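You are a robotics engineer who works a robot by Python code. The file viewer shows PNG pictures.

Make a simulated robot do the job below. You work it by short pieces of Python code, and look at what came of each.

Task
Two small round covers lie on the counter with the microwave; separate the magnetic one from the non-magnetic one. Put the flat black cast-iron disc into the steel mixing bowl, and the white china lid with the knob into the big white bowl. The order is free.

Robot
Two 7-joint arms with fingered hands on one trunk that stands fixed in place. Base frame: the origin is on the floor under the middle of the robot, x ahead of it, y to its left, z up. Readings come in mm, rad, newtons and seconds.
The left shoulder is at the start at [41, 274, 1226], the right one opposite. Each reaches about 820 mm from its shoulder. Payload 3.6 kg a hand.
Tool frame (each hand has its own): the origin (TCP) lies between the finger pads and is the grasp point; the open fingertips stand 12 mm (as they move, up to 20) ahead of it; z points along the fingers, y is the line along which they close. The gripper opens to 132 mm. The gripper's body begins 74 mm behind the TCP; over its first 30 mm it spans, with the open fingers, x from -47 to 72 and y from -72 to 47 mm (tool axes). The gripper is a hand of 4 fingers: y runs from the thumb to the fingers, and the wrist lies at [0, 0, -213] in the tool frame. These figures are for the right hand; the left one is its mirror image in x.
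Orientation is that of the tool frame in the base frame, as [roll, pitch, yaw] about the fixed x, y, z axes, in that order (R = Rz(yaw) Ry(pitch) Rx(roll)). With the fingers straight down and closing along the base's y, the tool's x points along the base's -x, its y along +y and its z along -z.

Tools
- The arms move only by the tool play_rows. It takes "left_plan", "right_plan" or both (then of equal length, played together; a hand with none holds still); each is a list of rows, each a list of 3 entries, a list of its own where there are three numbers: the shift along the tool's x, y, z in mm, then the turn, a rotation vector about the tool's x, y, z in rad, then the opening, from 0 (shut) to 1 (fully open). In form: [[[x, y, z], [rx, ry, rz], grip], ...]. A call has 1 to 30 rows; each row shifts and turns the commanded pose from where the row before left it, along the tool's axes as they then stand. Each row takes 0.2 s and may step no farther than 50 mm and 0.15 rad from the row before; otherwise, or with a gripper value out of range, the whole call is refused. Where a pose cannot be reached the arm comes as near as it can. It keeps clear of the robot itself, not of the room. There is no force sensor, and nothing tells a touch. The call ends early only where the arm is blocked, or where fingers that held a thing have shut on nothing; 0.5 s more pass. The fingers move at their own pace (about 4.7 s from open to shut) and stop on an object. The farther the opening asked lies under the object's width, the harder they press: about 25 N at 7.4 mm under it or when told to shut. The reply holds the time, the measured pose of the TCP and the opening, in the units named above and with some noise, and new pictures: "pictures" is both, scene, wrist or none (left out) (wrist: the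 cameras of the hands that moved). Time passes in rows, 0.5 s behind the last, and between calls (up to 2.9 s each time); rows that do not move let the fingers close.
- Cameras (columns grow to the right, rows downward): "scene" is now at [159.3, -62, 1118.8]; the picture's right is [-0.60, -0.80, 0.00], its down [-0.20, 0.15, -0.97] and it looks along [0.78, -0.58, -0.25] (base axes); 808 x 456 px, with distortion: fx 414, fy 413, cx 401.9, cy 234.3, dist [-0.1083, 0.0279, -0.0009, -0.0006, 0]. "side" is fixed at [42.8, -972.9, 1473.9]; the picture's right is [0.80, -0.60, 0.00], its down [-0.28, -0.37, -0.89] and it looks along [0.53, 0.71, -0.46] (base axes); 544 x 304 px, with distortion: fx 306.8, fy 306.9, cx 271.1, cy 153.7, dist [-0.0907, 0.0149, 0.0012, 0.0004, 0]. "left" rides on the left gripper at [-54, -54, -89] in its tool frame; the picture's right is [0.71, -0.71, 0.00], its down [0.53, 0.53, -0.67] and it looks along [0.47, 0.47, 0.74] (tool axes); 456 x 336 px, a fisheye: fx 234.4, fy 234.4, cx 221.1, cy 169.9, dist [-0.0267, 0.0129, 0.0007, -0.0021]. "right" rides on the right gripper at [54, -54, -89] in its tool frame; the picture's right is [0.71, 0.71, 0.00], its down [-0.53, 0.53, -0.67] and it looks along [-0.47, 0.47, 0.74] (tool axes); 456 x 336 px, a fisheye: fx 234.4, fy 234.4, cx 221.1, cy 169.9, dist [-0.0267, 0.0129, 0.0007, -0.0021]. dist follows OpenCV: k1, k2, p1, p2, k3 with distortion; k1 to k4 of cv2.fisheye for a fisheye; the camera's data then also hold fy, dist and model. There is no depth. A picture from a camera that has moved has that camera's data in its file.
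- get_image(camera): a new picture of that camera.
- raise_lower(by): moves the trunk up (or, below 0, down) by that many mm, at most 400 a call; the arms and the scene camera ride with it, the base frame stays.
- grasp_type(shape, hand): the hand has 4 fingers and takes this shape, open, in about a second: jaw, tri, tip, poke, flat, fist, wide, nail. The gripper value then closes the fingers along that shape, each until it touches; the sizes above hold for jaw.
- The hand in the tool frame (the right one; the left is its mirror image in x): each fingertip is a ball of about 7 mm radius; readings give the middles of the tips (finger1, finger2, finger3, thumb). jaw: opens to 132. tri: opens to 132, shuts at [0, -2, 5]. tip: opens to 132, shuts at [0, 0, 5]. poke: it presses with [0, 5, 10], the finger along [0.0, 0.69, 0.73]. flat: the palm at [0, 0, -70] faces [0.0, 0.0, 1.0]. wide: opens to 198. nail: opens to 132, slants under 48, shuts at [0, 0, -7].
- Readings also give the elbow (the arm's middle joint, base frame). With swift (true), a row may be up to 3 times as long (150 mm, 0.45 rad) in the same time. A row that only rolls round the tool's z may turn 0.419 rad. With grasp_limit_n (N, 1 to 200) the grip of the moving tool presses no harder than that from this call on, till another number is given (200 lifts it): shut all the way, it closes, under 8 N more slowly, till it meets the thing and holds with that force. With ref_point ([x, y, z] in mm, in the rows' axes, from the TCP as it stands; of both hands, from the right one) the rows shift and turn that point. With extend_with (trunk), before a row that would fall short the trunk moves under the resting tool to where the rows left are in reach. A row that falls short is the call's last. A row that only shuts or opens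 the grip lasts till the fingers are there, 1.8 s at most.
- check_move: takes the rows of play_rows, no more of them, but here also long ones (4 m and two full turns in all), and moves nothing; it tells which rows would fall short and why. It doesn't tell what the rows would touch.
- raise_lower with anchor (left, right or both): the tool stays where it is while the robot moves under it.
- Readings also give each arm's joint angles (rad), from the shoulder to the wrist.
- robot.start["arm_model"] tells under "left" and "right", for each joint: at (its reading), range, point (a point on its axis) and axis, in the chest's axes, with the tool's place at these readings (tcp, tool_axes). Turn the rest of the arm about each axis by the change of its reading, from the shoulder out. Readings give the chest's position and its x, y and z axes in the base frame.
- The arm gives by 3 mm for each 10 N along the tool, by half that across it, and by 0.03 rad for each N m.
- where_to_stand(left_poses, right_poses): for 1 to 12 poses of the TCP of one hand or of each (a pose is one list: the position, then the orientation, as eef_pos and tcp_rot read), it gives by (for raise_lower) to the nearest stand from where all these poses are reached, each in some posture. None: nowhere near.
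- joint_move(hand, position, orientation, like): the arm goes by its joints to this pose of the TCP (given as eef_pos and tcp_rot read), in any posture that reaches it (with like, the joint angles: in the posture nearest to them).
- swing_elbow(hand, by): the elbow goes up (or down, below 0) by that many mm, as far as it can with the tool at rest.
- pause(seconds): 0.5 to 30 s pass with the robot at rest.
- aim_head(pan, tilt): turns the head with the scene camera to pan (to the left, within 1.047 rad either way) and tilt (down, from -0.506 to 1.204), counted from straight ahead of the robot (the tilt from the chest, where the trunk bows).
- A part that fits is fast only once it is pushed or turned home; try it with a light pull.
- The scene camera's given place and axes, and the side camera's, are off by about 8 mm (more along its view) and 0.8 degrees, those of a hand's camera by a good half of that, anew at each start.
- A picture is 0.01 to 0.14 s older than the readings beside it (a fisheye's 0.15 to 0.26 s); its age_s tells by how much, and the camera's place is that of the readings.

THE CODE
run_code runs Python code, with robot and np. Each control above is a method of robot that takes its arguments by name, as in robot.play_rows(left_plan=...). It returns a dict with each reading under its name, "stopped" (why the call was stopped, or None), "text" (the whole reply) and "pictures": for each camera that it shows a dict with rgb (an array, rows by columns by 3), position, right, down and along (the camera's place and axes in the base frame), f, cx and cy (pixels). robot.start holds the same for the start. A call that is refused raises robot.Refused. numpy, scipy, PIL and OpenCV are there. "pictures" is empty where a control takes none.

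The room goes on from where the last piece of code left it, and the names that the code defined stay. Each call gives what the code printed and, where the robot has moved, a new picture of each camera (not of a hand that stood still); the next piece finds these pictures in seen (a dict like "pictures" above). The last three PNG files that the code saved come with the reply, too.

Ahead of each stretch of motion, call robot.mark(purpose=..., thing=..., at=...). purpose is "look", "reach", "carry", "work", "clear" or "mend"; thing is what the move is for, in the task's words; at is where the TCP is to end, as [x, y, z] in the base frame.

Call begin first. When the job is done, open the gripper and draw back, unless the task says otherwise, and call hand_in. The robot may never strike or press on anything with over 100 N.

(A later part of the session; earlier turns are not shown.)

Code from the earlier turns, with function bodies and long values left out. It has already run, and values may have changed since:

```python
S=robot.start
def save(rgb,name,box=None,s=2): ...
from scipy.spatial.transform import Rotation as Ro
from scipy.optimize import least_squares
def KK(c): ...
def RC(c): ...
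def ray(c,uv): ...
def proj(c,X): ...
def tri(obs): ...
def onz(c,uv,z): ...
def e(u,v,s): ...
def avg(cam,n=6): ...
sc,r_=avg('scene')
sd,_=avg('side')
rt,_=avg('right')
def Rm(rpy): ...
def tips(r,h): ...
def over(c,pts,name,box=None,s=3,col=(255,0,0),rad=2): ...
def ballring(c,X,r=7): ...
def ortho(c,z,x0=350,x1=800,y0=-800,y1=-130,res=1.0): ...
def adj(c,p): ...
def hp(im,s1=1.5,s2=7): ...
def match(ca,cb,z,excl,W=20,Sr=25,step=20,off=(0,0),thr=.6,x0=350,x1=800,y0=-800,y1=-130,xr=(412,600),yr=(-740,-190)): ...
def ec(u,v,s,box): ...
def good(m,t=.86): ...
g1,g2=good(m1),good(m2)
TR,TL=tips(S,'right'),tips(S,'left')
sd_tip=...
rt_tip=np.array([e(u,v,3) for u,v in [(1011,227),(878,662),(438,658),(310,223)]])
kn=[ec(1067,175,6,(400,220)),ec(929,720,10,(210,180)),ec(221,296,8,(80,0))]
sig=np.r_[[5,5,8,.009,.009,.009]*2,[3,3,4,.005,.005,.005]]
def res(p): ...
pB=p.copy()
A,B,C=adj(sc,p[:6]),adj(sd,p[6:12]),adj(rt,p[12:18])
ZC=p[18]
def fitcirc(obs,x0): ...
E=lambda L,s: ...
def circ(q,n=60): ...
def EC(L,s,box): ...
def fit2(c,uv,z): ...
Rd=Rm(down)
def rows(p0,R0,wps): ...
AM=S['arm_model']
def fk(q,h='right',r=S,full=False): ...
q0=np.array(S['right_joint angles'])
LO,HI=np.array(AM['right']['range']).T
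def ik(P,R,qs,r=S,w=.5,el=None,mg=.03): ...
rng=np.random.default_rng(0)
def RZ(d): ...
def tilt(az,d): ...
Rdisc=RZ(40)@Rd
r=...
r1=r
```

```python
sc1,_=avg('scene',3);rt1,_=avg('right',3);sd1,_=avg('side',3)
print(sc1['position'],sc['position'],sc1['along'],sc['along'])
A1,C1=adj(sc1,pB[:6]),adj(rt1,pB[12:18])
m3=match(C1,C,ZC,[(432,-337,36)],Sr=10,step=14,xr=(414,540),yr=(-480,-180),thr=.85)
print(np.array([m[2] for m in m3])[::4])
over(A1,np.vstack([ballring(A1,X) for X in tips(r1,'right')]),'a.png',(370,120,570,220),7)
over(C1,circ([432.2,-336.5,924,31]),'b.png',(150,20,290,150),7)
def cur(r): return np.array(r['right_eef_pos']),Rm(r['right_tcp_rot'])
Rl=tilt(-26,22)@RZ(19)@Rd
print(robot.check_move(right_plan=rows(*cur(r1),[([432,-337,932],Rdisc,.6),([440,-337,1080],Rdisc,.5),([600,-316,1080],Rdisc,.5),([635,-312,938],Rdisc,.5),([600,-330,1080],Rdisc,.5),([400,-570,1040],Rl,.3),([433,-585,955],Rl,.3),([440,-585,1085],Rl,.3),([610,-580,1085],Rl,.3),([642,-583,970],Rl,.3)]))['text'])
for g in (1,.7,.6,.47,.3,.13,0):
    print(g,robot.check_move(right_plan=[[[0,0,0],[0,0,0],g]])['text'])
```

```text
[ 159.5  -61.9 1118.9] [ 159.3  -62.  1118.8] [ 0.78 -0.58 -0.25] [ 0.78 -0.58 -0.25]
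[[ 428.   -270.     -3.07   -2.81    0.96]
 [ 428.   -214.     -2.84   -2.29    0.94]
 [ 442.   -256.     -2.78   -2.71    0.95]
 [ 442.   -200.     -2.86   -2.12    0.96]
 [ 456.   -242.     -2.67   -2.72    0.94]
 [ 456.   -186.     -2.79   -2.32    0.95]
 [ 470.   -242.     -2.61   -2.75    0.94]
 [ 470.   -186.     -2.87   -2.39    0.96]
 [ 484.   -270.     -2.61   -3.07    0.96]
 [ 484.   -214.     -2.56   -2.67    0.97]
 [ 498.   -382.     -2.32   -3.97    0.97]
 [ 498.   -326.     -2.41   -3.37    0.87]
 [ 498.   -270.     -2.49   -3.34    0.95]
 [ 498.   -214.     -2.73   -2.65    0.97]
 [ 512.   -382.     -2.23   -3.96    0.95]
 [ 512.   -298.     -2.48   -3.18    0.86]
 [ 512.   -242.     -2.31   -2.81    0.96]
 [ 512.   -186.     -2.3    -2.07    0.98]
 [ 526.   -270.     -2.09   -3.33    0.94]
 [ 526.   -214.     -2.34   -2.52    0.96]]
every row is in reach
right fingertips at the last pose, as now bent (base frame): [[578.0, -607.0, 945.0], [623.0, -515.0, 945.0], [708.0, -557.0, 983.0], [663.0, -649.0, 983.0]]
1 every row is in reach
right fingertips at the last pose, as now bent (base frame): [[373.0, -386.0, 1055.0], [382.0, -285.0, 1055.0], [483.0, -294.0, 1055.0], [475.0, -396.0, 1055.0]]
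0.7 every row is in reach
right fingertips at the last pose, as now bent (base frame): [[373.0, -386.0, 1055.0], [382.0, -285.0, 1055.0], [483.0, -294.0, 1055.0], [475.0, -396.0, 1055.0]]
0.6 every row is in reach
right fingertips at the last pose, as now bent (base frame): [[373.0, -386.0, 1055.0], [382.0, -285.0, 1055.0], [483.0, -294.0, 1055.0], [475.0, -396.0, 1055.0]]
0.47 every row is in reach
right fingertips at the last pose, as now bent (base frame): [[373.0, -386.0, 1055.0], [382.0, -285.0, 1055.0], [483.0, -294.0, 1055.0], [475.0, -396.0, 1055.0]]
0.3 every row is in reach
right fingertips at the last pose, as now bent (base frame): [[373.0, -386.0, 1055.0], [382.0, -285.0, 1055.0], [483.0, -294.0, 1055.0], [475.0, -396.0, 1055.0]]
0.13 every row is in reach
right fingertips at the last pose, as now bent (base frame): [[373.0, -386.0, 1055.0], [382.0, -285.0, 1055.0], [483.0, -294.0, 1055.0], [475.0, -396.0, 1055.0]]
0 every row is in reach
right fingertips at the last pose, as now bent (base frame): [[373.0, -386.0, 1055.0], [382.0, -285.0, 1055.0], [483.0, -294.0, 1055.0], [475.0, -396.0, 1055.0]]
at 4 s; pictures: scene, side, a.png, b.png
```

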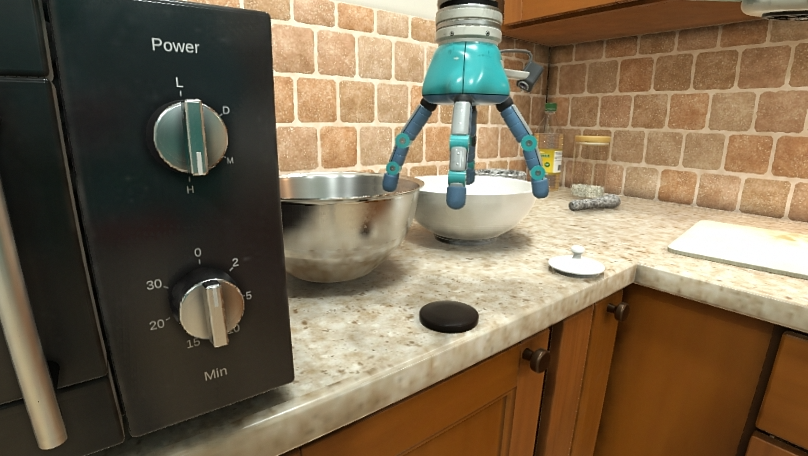

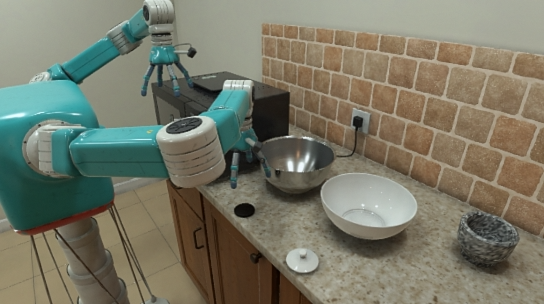

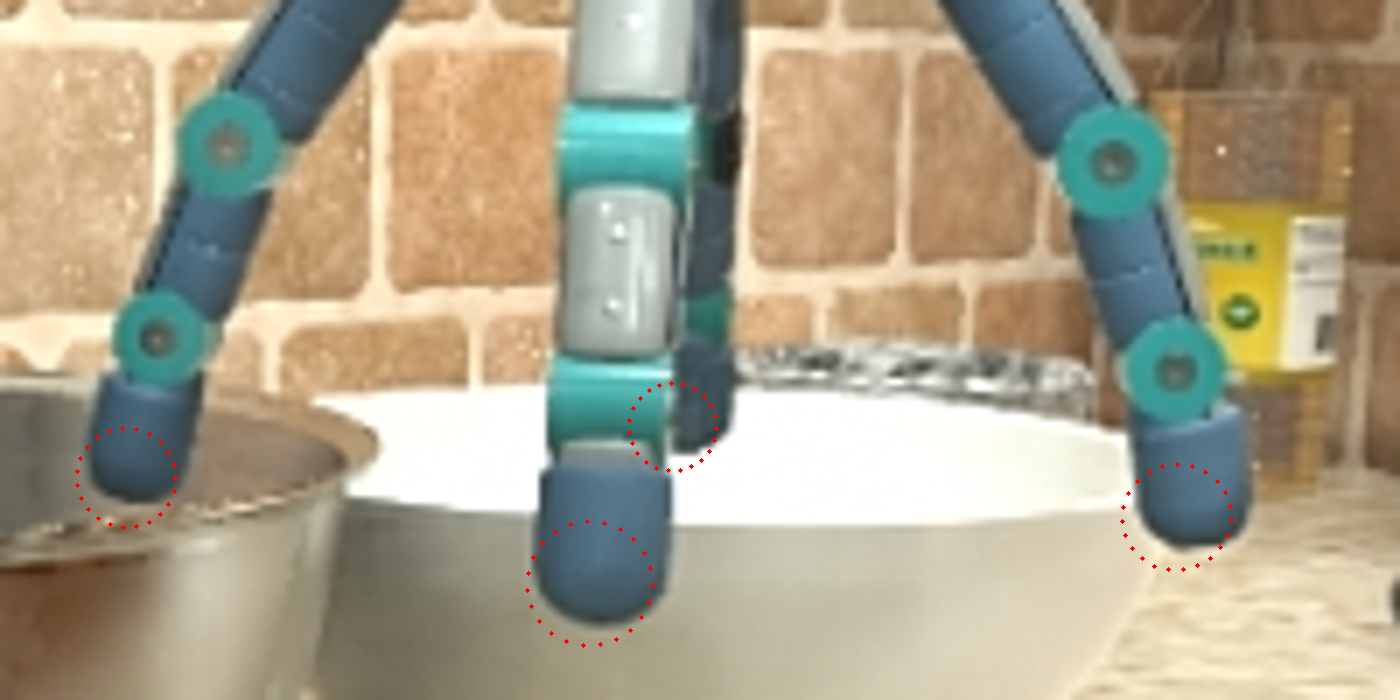

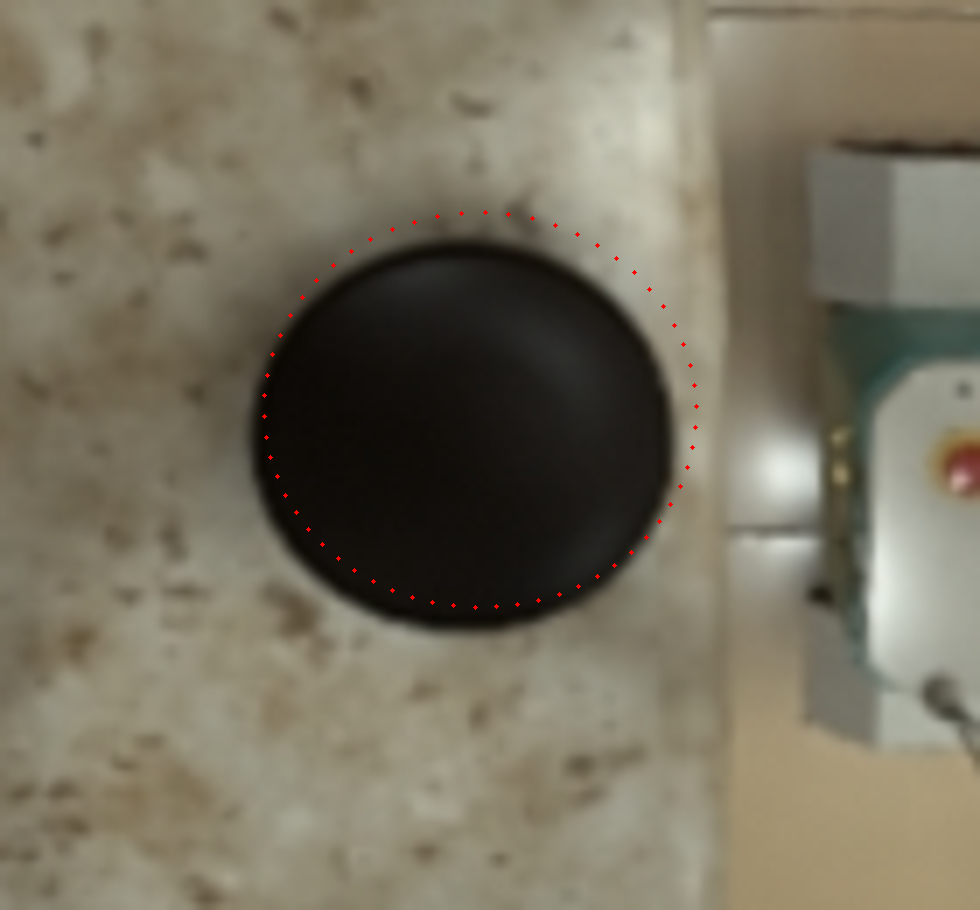

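```python
g3=good(m3,.92)
sc_tip1=EC([(1194,495),(603,561),(140,453),(688,410)],7,(370,120));TR1=tips(r1,'right')
sp=np.array([.7,.7,.7,.002,.002,.002])
def res2(p):
    a,b=adj(sc,p[:6]),adj(sd,p[6:12]);c=adj(rt,p[12:18]+p[22:28]);c1=adj(rt1,p[12:18]+p[28:34]);z=p[18]
    r=[p[:18]/sig,p[22:28]/sp,p[28:34]/sp,((onz(c,g1[0],z)-onz(b,g1[1],z))[:,:2]/1.5).ravel(),((onz(c,g2[0],z)-onz(a,g2[1],z))[:,:2]/1.5).ravel(),((onz(c1,g3[0],z)-onz(c,g3[1],z))[:,:2]/.6).ravel(),
       ((proj(b,np.r_[TR,TL[1:]])-sd_tip)/.7).ravel(),((proj(adj(rt,p[12:18]),TR)-rt_tip)/1.5).ravel(),((proj(a,TR1)-sc_tip1)/.7).ravel()]
    for cam,uv in zip((a,b,c),kn): r.append((proj(cam,p[19:22])-uv)/.7)
    return np.concatenate(r)
o=least_squares(res2,np.r_[pB,np.zeros(12)],loss='soft_l1',f_scale=2,x_scale=np.r_[sig,5,5,5,5,sp,sp]);p=o.x;p2=p.copy()
print(p[:18]/sig,p[18:22],p[22:28]/sp,p[28:]/sp,np.sqrt(np.diag(np.linalg.inv(o.jac.T@o.jac)))[18:22],o.cost)
A,B,C,C1=adj(sc,p[:6]),adj(sd,p[6:12]),adj(rt,p[12:18]+p[22:28]),adj(rt1,p[12:18]+p[28:34]);ZC=p[18]
print('disc',fit2(C,EC([(925,895),(1050,782),(1168,890),(1045,1002)],8,(80,0)),ZC+4),fit2(C1,EC([(251,430),(462,240),(675,440),(466,632)],7,(150,20)),ZC+4))
steel=fitcirc([(B,E([(771,450),(800,420),(870,406),(950,418),(1008,462),(975,502),(900,519),(820,504)],3),1),(C,E([(350,503),(420,494),(500,512),(580,565),(623,635),(590,695),(500,721)],3),1),(A,E([(848,367),(700,343),(620,407),(760,398)],2),.2)],[660,-300,1040,135])
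white=fitcirc([(B,E([(961,580),(1000,530),(1070,518),(1170,540),(1252,620),(1210,672),(1130,686),(1030,658)],3),1),(C,E([(20,330),(50,260),(120,236),(200,272),(60,450),(140,518)],3),1),(A,E([(1079,374),(950,349),(960,391)],2),.2)],[680,-580,1020,135])
print(steel,white)
D=fit2(C1,EC([(251,430),(462,240),(675,440),(466,632)],7,(150,20)),ZC+4)
over(A,np.r_[circ([D[0],D[1],ZC,30]),circ([D[0],D[1],ZC+7,30])],'a.png',(405,290,495,345),14)
```

```text
[ 0.31  1.73 -1.27 -0.32  0.98 -0.21  0.06 -1.77  1.74  0.77  0.9  -0.15
 -0.57 -0.08 -0.22  0.03  0.54 -1.84] [ 916.57  434.68 -584.03  948.99] [ 0.62  0.5   0.9  -0.39 -0.11 -0.74] [ 0.91 -1.66 -2.51  0.6   0.94  0.19] [0.73 1.2  1.46 1.18] 36.36914362755823
disc [ 433.48 -334.29   31.24] [ 433.46 -333.59   31.42]
(array([ 649.47, -309.39, 1038.31,  129.11]), np.float64(4.51868692401041)) (array([ 656.33, -587.25, 1015.37,  124.25]), np.float64(4.361993965424799))
at 4 s; pictures: a.png
```

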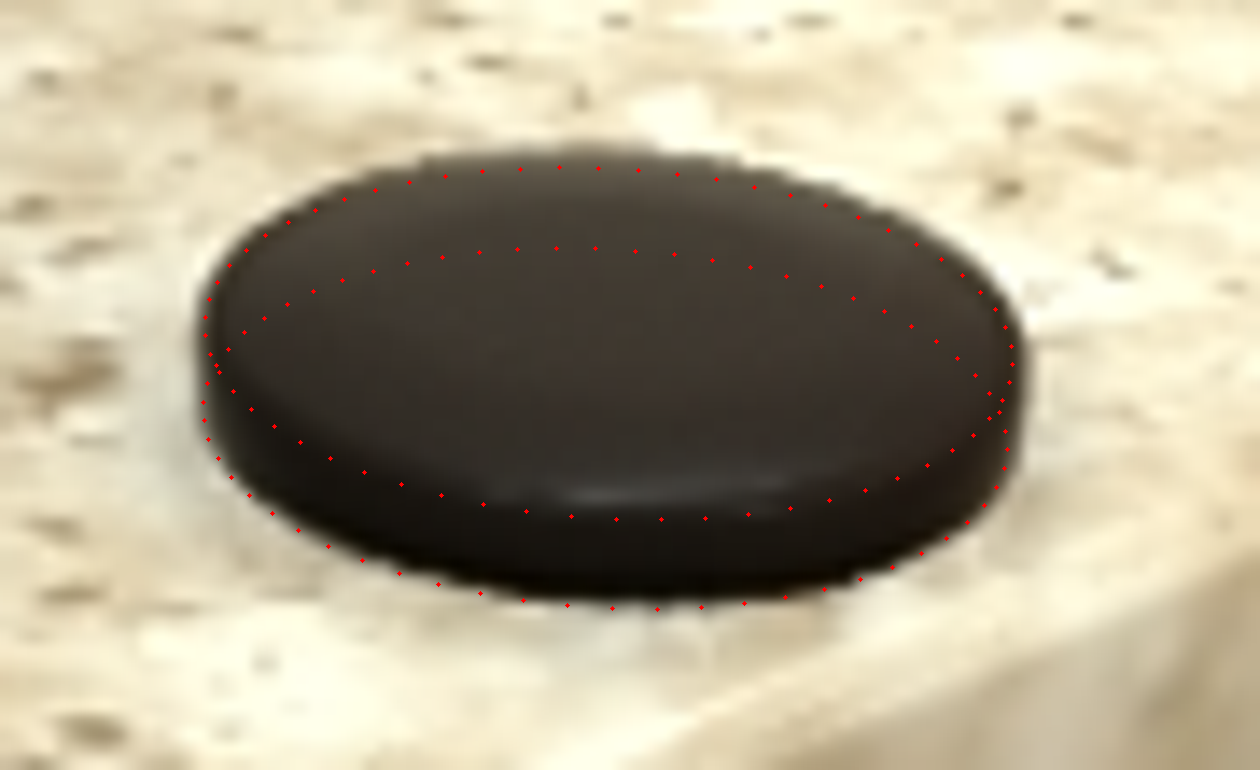

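```python
from scipy.spatial.transform import Slerp
from scipy.interpolate import PchipInterpolator
def ease(n): 
    t=np.arange(1,n+1)/n;return t*t*(3-2*t)
def line(r,P,R,g,n):
    p,Rc=cur(r);sl=Slerp([0,1],Ro.from_matrix([Rc,R]))
    return rows(p,Rc,[(p+(np.array(P)-p)*s,sl(s).as_matrix(),g) for s in ease(n)])
def show(r):
    print(r['stopped'],*[l for l in r['text'].split('\n') if not l.startswith(('left_t','left_f','left_s','left_j','left_el','chest a','head','trunk'))],sep='\n')
robot.mark(purpose='reach',thing='flat black cast-iron disc',at=[433.5,-334,929])
r=robot.play_rows(right_plan=line(r1,[433.5,-334,950],Rdisc,78/132,8),pictures='none');show(r);r2=r
```

```text
None
t: 5.6
left_eef_pos: [350.6, -59.2, 1242.7]
right_eef_pos: [431.8, -331.4, 949.7]
right_tcp_rot: [-3.14, 0.0, -2.442]
right_finger_gap: 77.6
right_shape: jaw
right_fingertips: [[44.7, 0.6, 4.1], [0.2, 45.4, 5.6], [-45.5, 0.0, 5.7], [-0.6, -46.1, 5.3]]
right_joint angles: [1.154, 1.274, -1.211, 1.909, -1.609, 1.412, 1.752]
right_elbow: [225.9, -533.0, 1207.0]
right joints allow a turn about the tool's z of: [1.222, -4.712]
chest position: [3.0, -0.8, 1195.5]
at 6 s; pictures: scene, right, side
```

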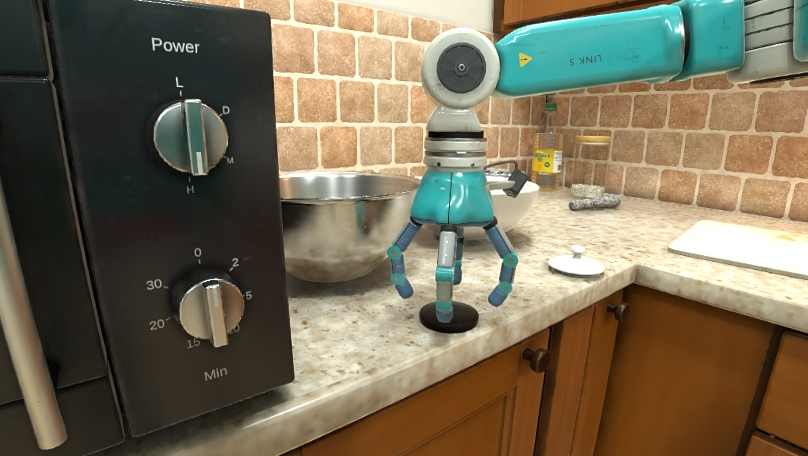

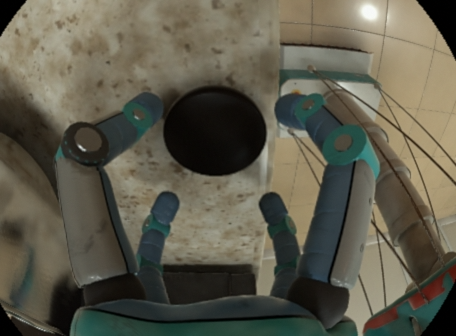

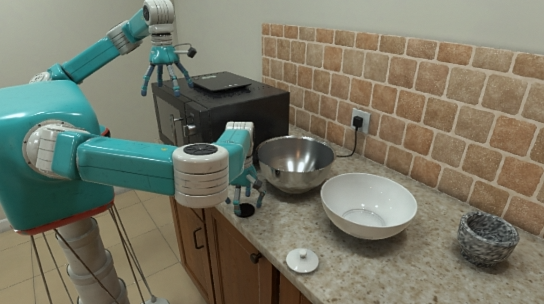

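```python
sc2,_=avg('scene',3);rt2,_=avg('right',3)
A2,C2=adj(sc2,p2[:6]),adj(rt2,p2[12:18])
m4=match(C2,C1,ZC,[(433,-334,34)],W=14,Sr=8,step=10,xr=(410,540),yr=(-460,-200),thr=.9)
print(np.array([m[2] for m in m4])[::5])
over(A2,np.vstack([ballring(A2,X) for X in tips(r2,'right')]),'a.png',(380,240,530,345),9)
over(C2,np.vstack([circ([433.5,-334,ZC+8,31])]+[ballring(C2,X) for X in tips(r2,'right')]),'b.png',(110,70,330,240),6)
```

```text
[[ 420.   -220.     -2.42   -1.93    0.93]
 [ 430.   -240.     -2.04   -2.19    0.96]
 [ 440.   -260.     -1.84   -2.17    0.97]
 [ 440.   -210.     -1.98   -1.84    0.99]
 [ 450.   -230.     -2.24   -1.85    0.98]
 [ 460.   -220.     -1.77   -1.77    0.96]
 [ 480.   -390.     -1.61   -3.09    0.94]
 [ 500.   -380.     -1.41   -3.06    0.95]
 [ 520.   -390.     -1.15   -3.04    0.96]]
at 6 s; pictures: a.png, b.png
```

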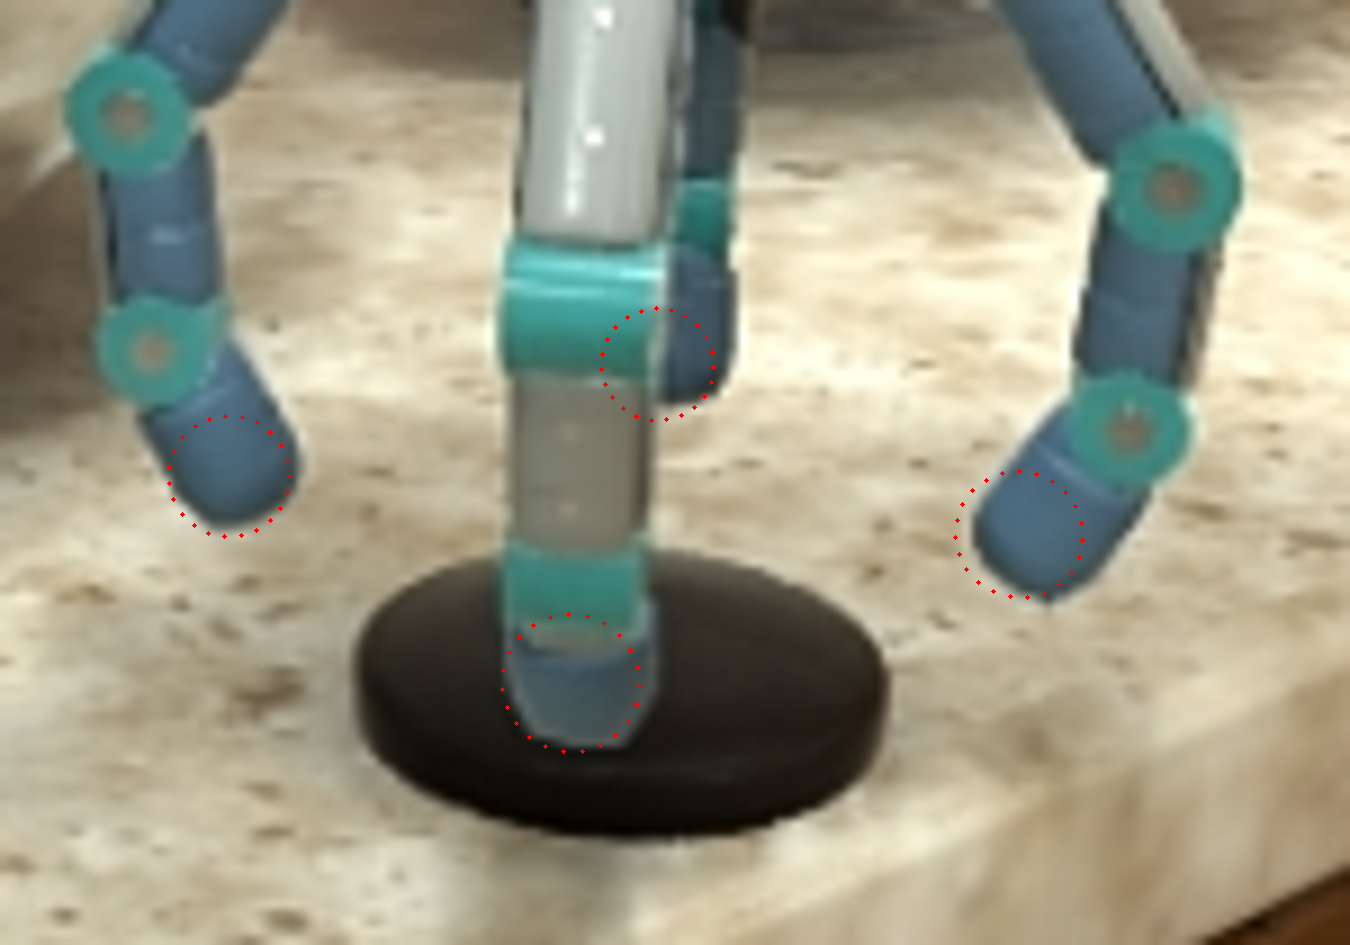

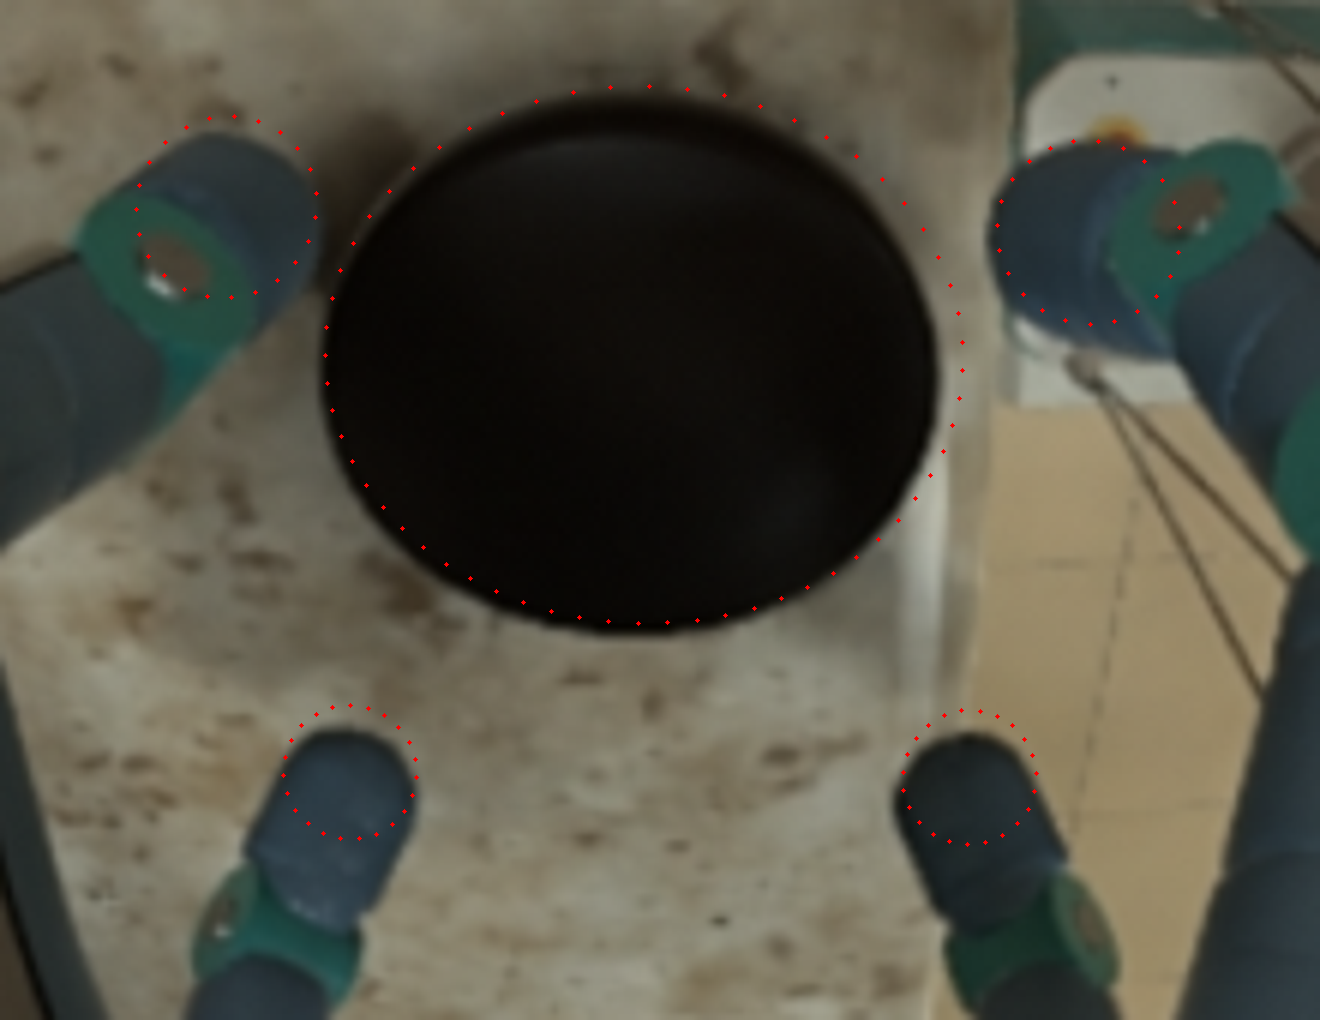

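```python
g4=good(m4,.93)
m5=match(C2,A,ZC,[(433,-334,34),(442,-345,36)],W=14,Sr=8,step=10,xr=(410,540),yr=(-460,-200),thr=.85);g5=good(m5,.88);print(len(g4[0]),len(g5[0]))
sc_tip2=EC([(1037,537),(582,680),(237,467),(678,350)],9,(380,240));rt_tip2=EC([(1083,236),(965,801),(350,795),(229,224)],6,(110,70));TR2=tips(r2,'right')
def mv(c,X,r,d):
    P=np.array(r['right_eef_pos']);R=Ro.from_rotvec(d[3:]).as_matrix();c=dict(c)
    c['position']=P+d[:3]+R@(c['position']-P)
    for k in ('right','down','along'): c[k]=R@c[k]
    return c,P+d[:3]+(X-P)@R.T
sp=np.array([1,1,1,.002,.002,.002])
def cams3(p):
    a,b=adj(sc,p[:6]),adj(sd,p[6:12])
    return a,b,mv(adj(rt,p[12:18]),TR,S,p[22:28]),mv(adj(rt1,p[12:18]),TR1,r1,p[28:34]),mv(adj(rt2,p[12:18]),TR2,r2,p[34:40])
def res3(p):
    a,b,(c,T0),(c1,T1),(c2,T2)=cams3(p);z=p[18]
    pl=lambda x,y,g,s:((onz(x,g[0],z)-onz(y,g[1],z))[:,:2]/s).ravel()
    r=[p[:18]/sig,p[22:40]/np.tile(sp,3),pl(c,b,g1,1.5),pl(c,a,g2,1.5),pl(c1,c,g3,.6),pl(c2,c1,g4,.4),pl(c2,a,g5,.6),
       ((proj(b,np.r_[T0,TL[1:]])-sd_tip)/.7).ravel(),((proj(c,T0)-rt_tip)/1.5).ravel(),((proj(a,T1)-sc_tip1)/.7).ravel(),((proj(a,T2)-sc_tip2)/.7).ravel(),((proj(c2,T2)-rt_tip2)/1.5).ravel()]
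    for cam,uv in zip((a,b,c),kn): r.append((proj(cam,p[19:22])-uv)/.7)
    return np.concatenate(r)
o=least_squares(res3,np.r_[p2[:22],np.zeros(18)],loss='soft_l1',f_scale=2,x_scale=np.r_[sig,5,5,5,5,sp,sp,sp]);p3=o.x
print(p3[:18]/sig,p3[18:22],p3[22:].reshape(3,6)/sp,o.cost)
A,B,(C,_),(C1,_),(C2,T2)=cams3(p3);ZC=p3[18]
TT=np.array([tri([(A,a),(C2,b)])[0] for a,b in zip(sc_tip2,rt_tip2)]);print(TT,TT.mean(0),T2.mean(0))
print('disc',fit2(C2,EC([(321,370),(630,95),(940,380),(640,634)],6,(110,70)),ZC+5),fit2(C1,EC([(251,430),(462,240),(675,440),(466,632)],7,(150,20)),ZC+4))
for c,r in ((rt,S),(rt1,r1),(rt2,r2)): P,R=cur(r);print(R.T@(c['position']-P))
```

```text
40 40
[ 0.47  1.67 -1.26 -0.27  0.77 -0.12  0.13 -1.73  2.1   0.84  0.81 -0.2
 -0.49 -0.44 -0.47 -0.08  0.81 -2.05] [ 917.31  434.8  -583.02  949.59] [[ 1.56  1.94 -1.18 -0.15 -1.58  0.  ]
 [-0.32 -0.28  0.3  -0.41  0.66  0.08]
 [-1.31 -1.57  1.18  0.06 -0.26  0.18]] 58.956175596002126
[[ 395.67 -361.62  945.64]
 [ 400.56 -296.62  945.66]
 [ 465.15 -302.28  946.08]
 [ 459.93 -368.12  946.92]] [ 430.33 -332.16  946.08] [ 430.74 -332.81  945.7 ]
disc [ 433.38 -333.38   31.81] [ 433.6  -333.35   31.31]
[ 56.66 -53.1  -87.07]
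[ 53.37 -50.88 -88.23]
[ 55.36 -52.1  -88.12]
at 6 s; pictures: none, as the robot has not moved
```

```python
P,R=cur(r2)
pl=line(r2,P+[3,-1,-21.3],R,78/132,4)+[[[0,0,0],[0,0,0],0]]
r=robot.play_rows(right_plan=pl,grasp_limit_n=18,pictures='none');show(r);r3=r
c,_=avg('scene',2);save(c['rgb'],'a.png',(380,250,530,355),9)
```

```text
None
t: 8.3
left_eef_pos: [350.0, -58.9, 1242.8]
right_eef_pos: [436.3, -331.0, 933.0]
right_tcp_rot: [-3.138, 0.002, -2.442]
right_finger_gap: 52.3
right_shape: jaw
right_fingertips: [[34.7, 0.5, 5.0], [-0.6, 30.6, 3.8], [-29.0, -0.4, 4.0], [0.5, -29.8, 4.4]]
right_joint angles: [1.131, 1.248, -1.223, 1.881, -1.639, 1.388, 1.747]
right_elbow: [229.2, -529.8, 1197.1]
right joints allow a turn about the tool's z of: [1.222, -4.712]
chest position: [2.5, -0.6, 1195.6]
at 8 s; pictures: scene, right, side, a.png
```

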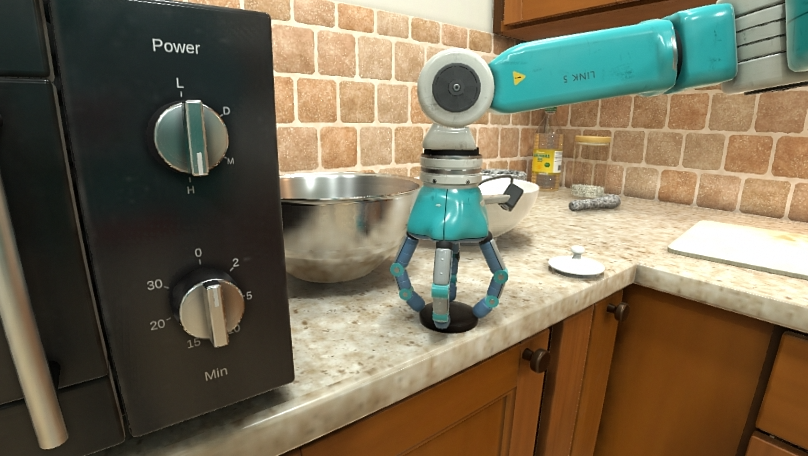

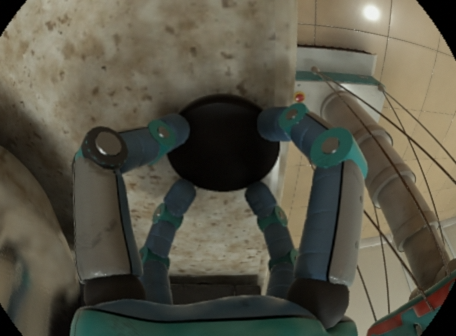

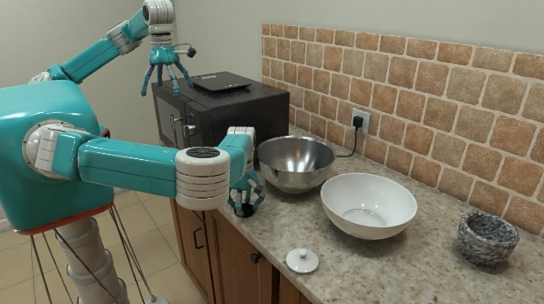

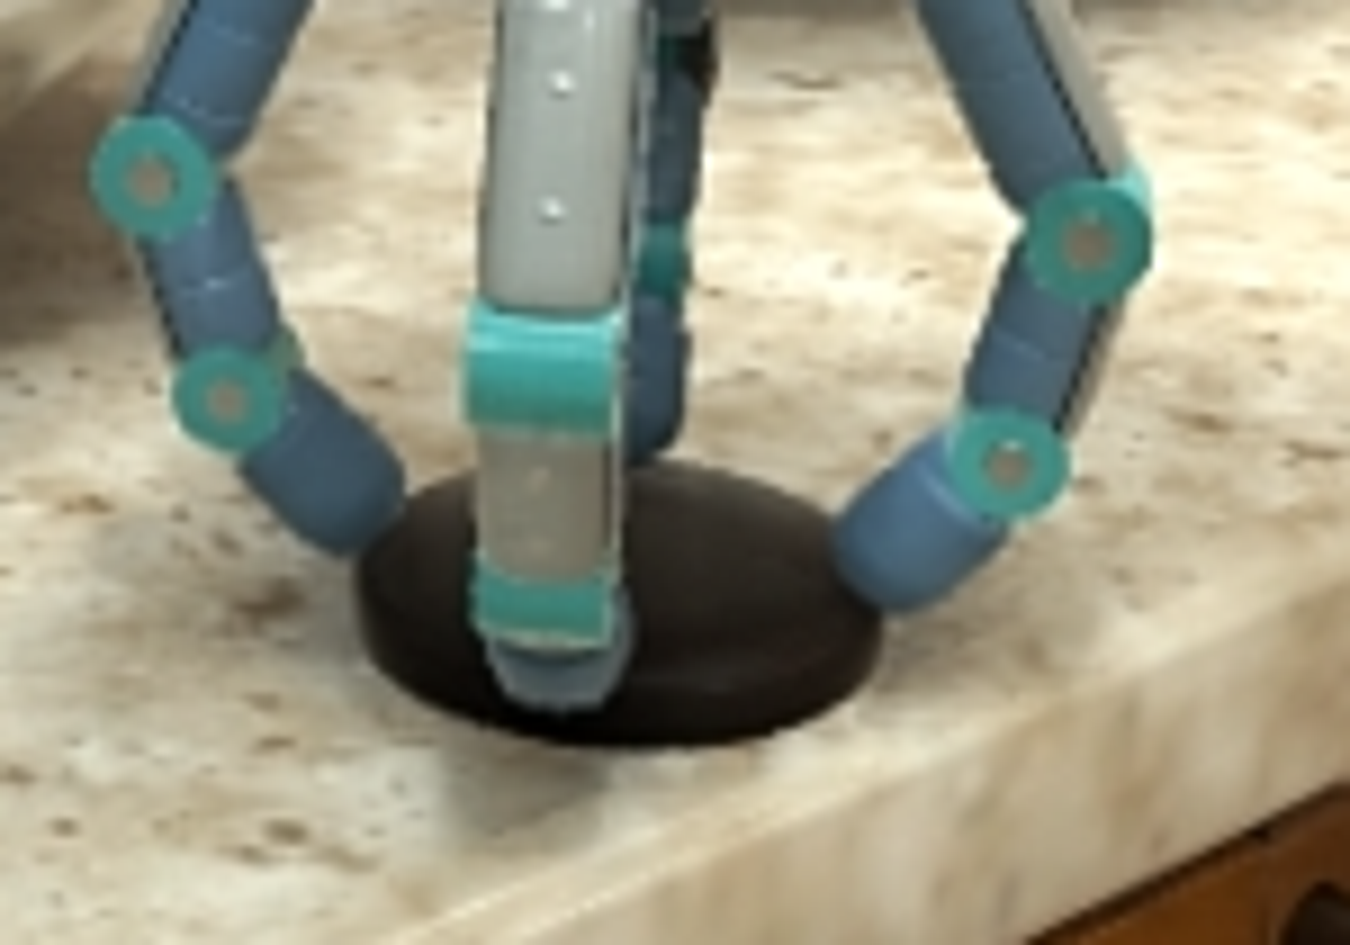

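```python
robot.mark(purpose='mend',thing='flat black cast-iron disc',at=[435,-332,928])
r=robot.play_rows(right_plan=[[[0,0,0],[0,0,0],71/132]],pictures='none');show(r);r4=r
sc4,_=avg('scene',4);rt4,_=avg('right',4);save(sc4['rgb'],'a.png',(390,275,510,350),12);save(rt4['rgb'],'b.png',(110,70,330,240),6)
```

```text
None
t: 9.6
left_eef_pos: [350.6, -59.3, 1242.8]
right_eef_pos: [436.0, -330.2, 928.4]
right_tcp_rot: [-3.141, -0.001, -2.442]
right_finger_gap: 72.0
right_shape: jaw
right_fingertips: [[42.7, -0.4, 4.6], [0.3, 42.5, 5.5], [-42.2, -0.2, 5.0], [-0.1, -43.0, 4.8]]
right_joint angles: [1.127, 1.243, -1.227, 1.878, -1.642, 1.386, 1.745]
right_elbow: [229.0, -526.6, 1199.6]
right joints allow a turn about the tool's z of: [1.222, -4.712]
chest position: [3.1, -0.9, 1195.5]
at 10 s; pictures: scene, right, side, a.png, b.png
```

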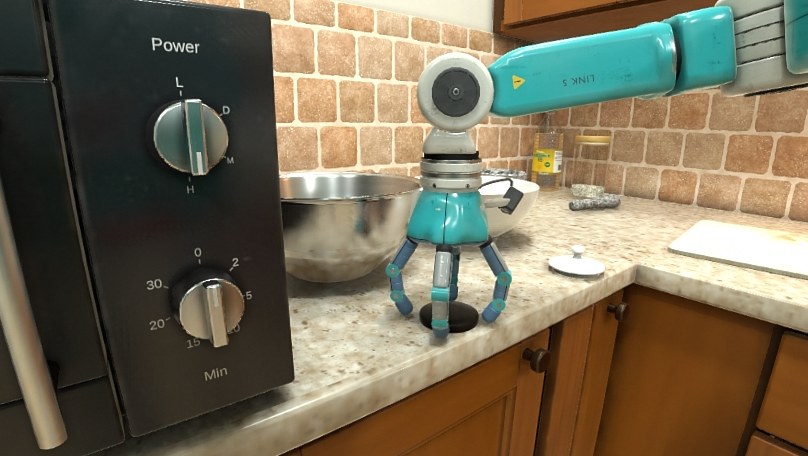

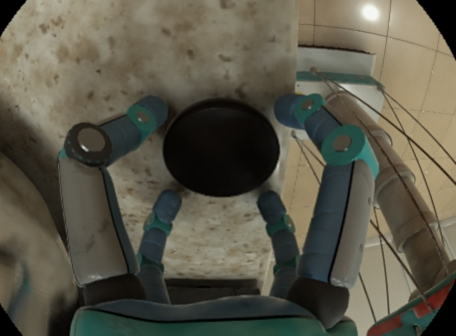

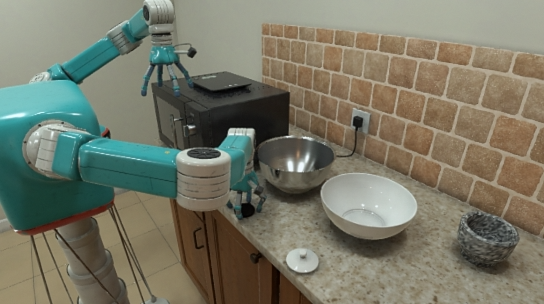

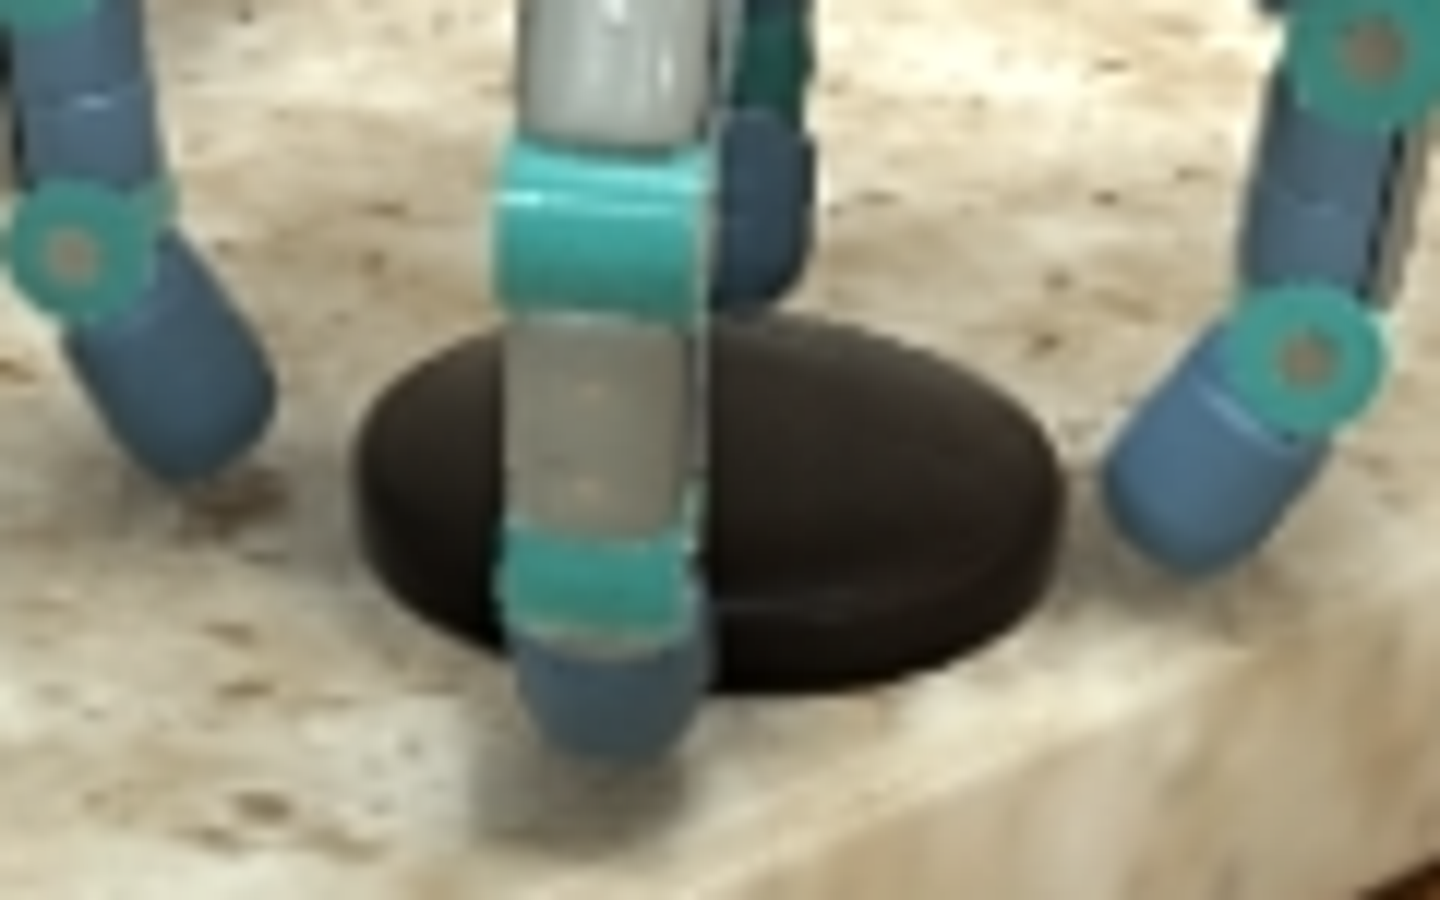

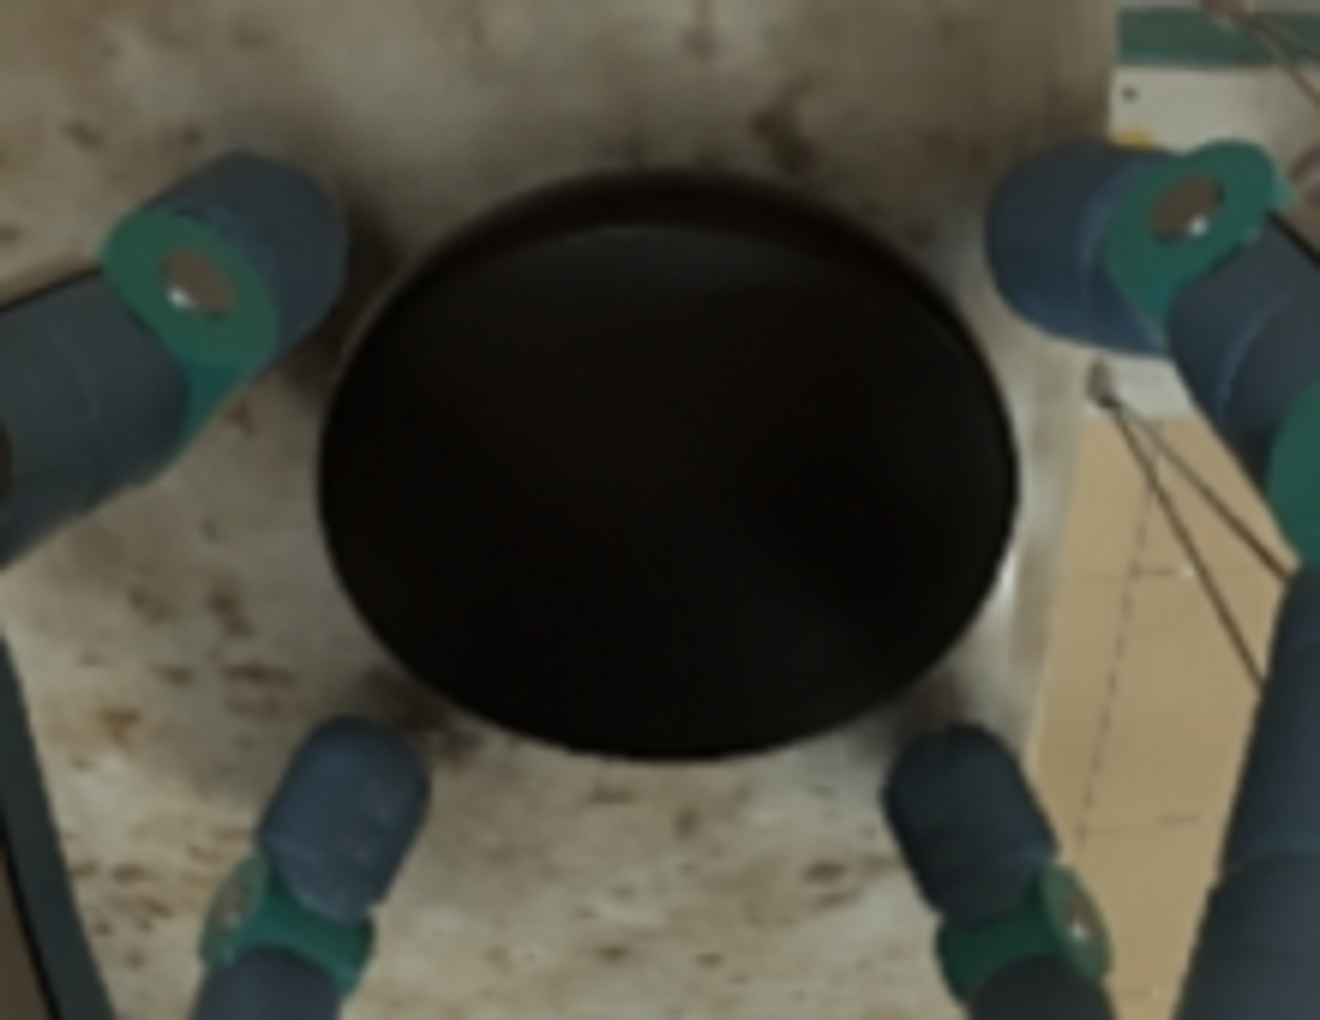

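```python
P,R=cur(r4)
robot.mark(purpose='mend',thing='flat black cast-iron disc',at=[435,-331,925])
r=robot.play_rows(right_plan=line(r4,P+[-.8,-1,-4.5],R,71/132,2),pictures='none');show(r);r5=r
sc5,_=avg('scene',4);save(sc5['rgb'],'a.png',(390,275,510,350),12)
if r['right_eef_pos'][2]>P[2]-4.0:
    r=robot.play_rows(right_plan=[[[0,0,0],[0,0,0],0]],grasp_limit_n=7,pictures='none');show(r);r6=r
    sc6,_=avg('scene',4);save(sc6['rgb'],'b.png',(390,275,510,350),12)
```

```text
None
t: 10.3
left_eef_pos: [350.0, -58.8, 1242.9]
right_eef_pos: [435.2, -332.3, 927.9]
right_tcp_rot: [3.14, 0.002, -2.443]
right_finger_gap: 71.2
right_shape: jaw
right_fingertips: [[42.2, -0.2, 4.5], [0.3, 42.5, 5.5], [-42.8, -0.1, 4.6], [0.4, -41.4, 5.0]]
right_joint angles: [1.121, 1.244, -1.227, 1.874, -1.644, 1.377, 1.74]
right_elbow: [229.8, -528.3, 1195.9]
right joints allow a turn about the tool's z of: [1.222, -4.712]
chest position: [2.5, -0.4, 1195.6]
None
t: 12.0
left_eef_pos: [350.3, -58.9, 1242.8]
right_eef_pos: [435.5, -333.3, 927.1]
right_tcp_rot: [3.138, 0.0, -2.443]
right_finger_gap: 58.6
right_shape: jaw
right_fingertips: [[36.6, -0.3, 4.1], [0.1, 36.0, 4.8], [-33.4, -0.1, 5.6], [-0.4, -34.1, 5.0]]
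right_joint angles: [1.121, 1.246, -1.227, 1.873, -1.642, 1.379, 1.737]
right_elbow: [229.8, -528.3, 1195.9]
right joints allow a turn about the tool's z of: [1.222, -4.712]
chest position: [2.7, -0.6, 1195.5]
at 12 s; pictures: scene, right, side, a.png, b.png
```

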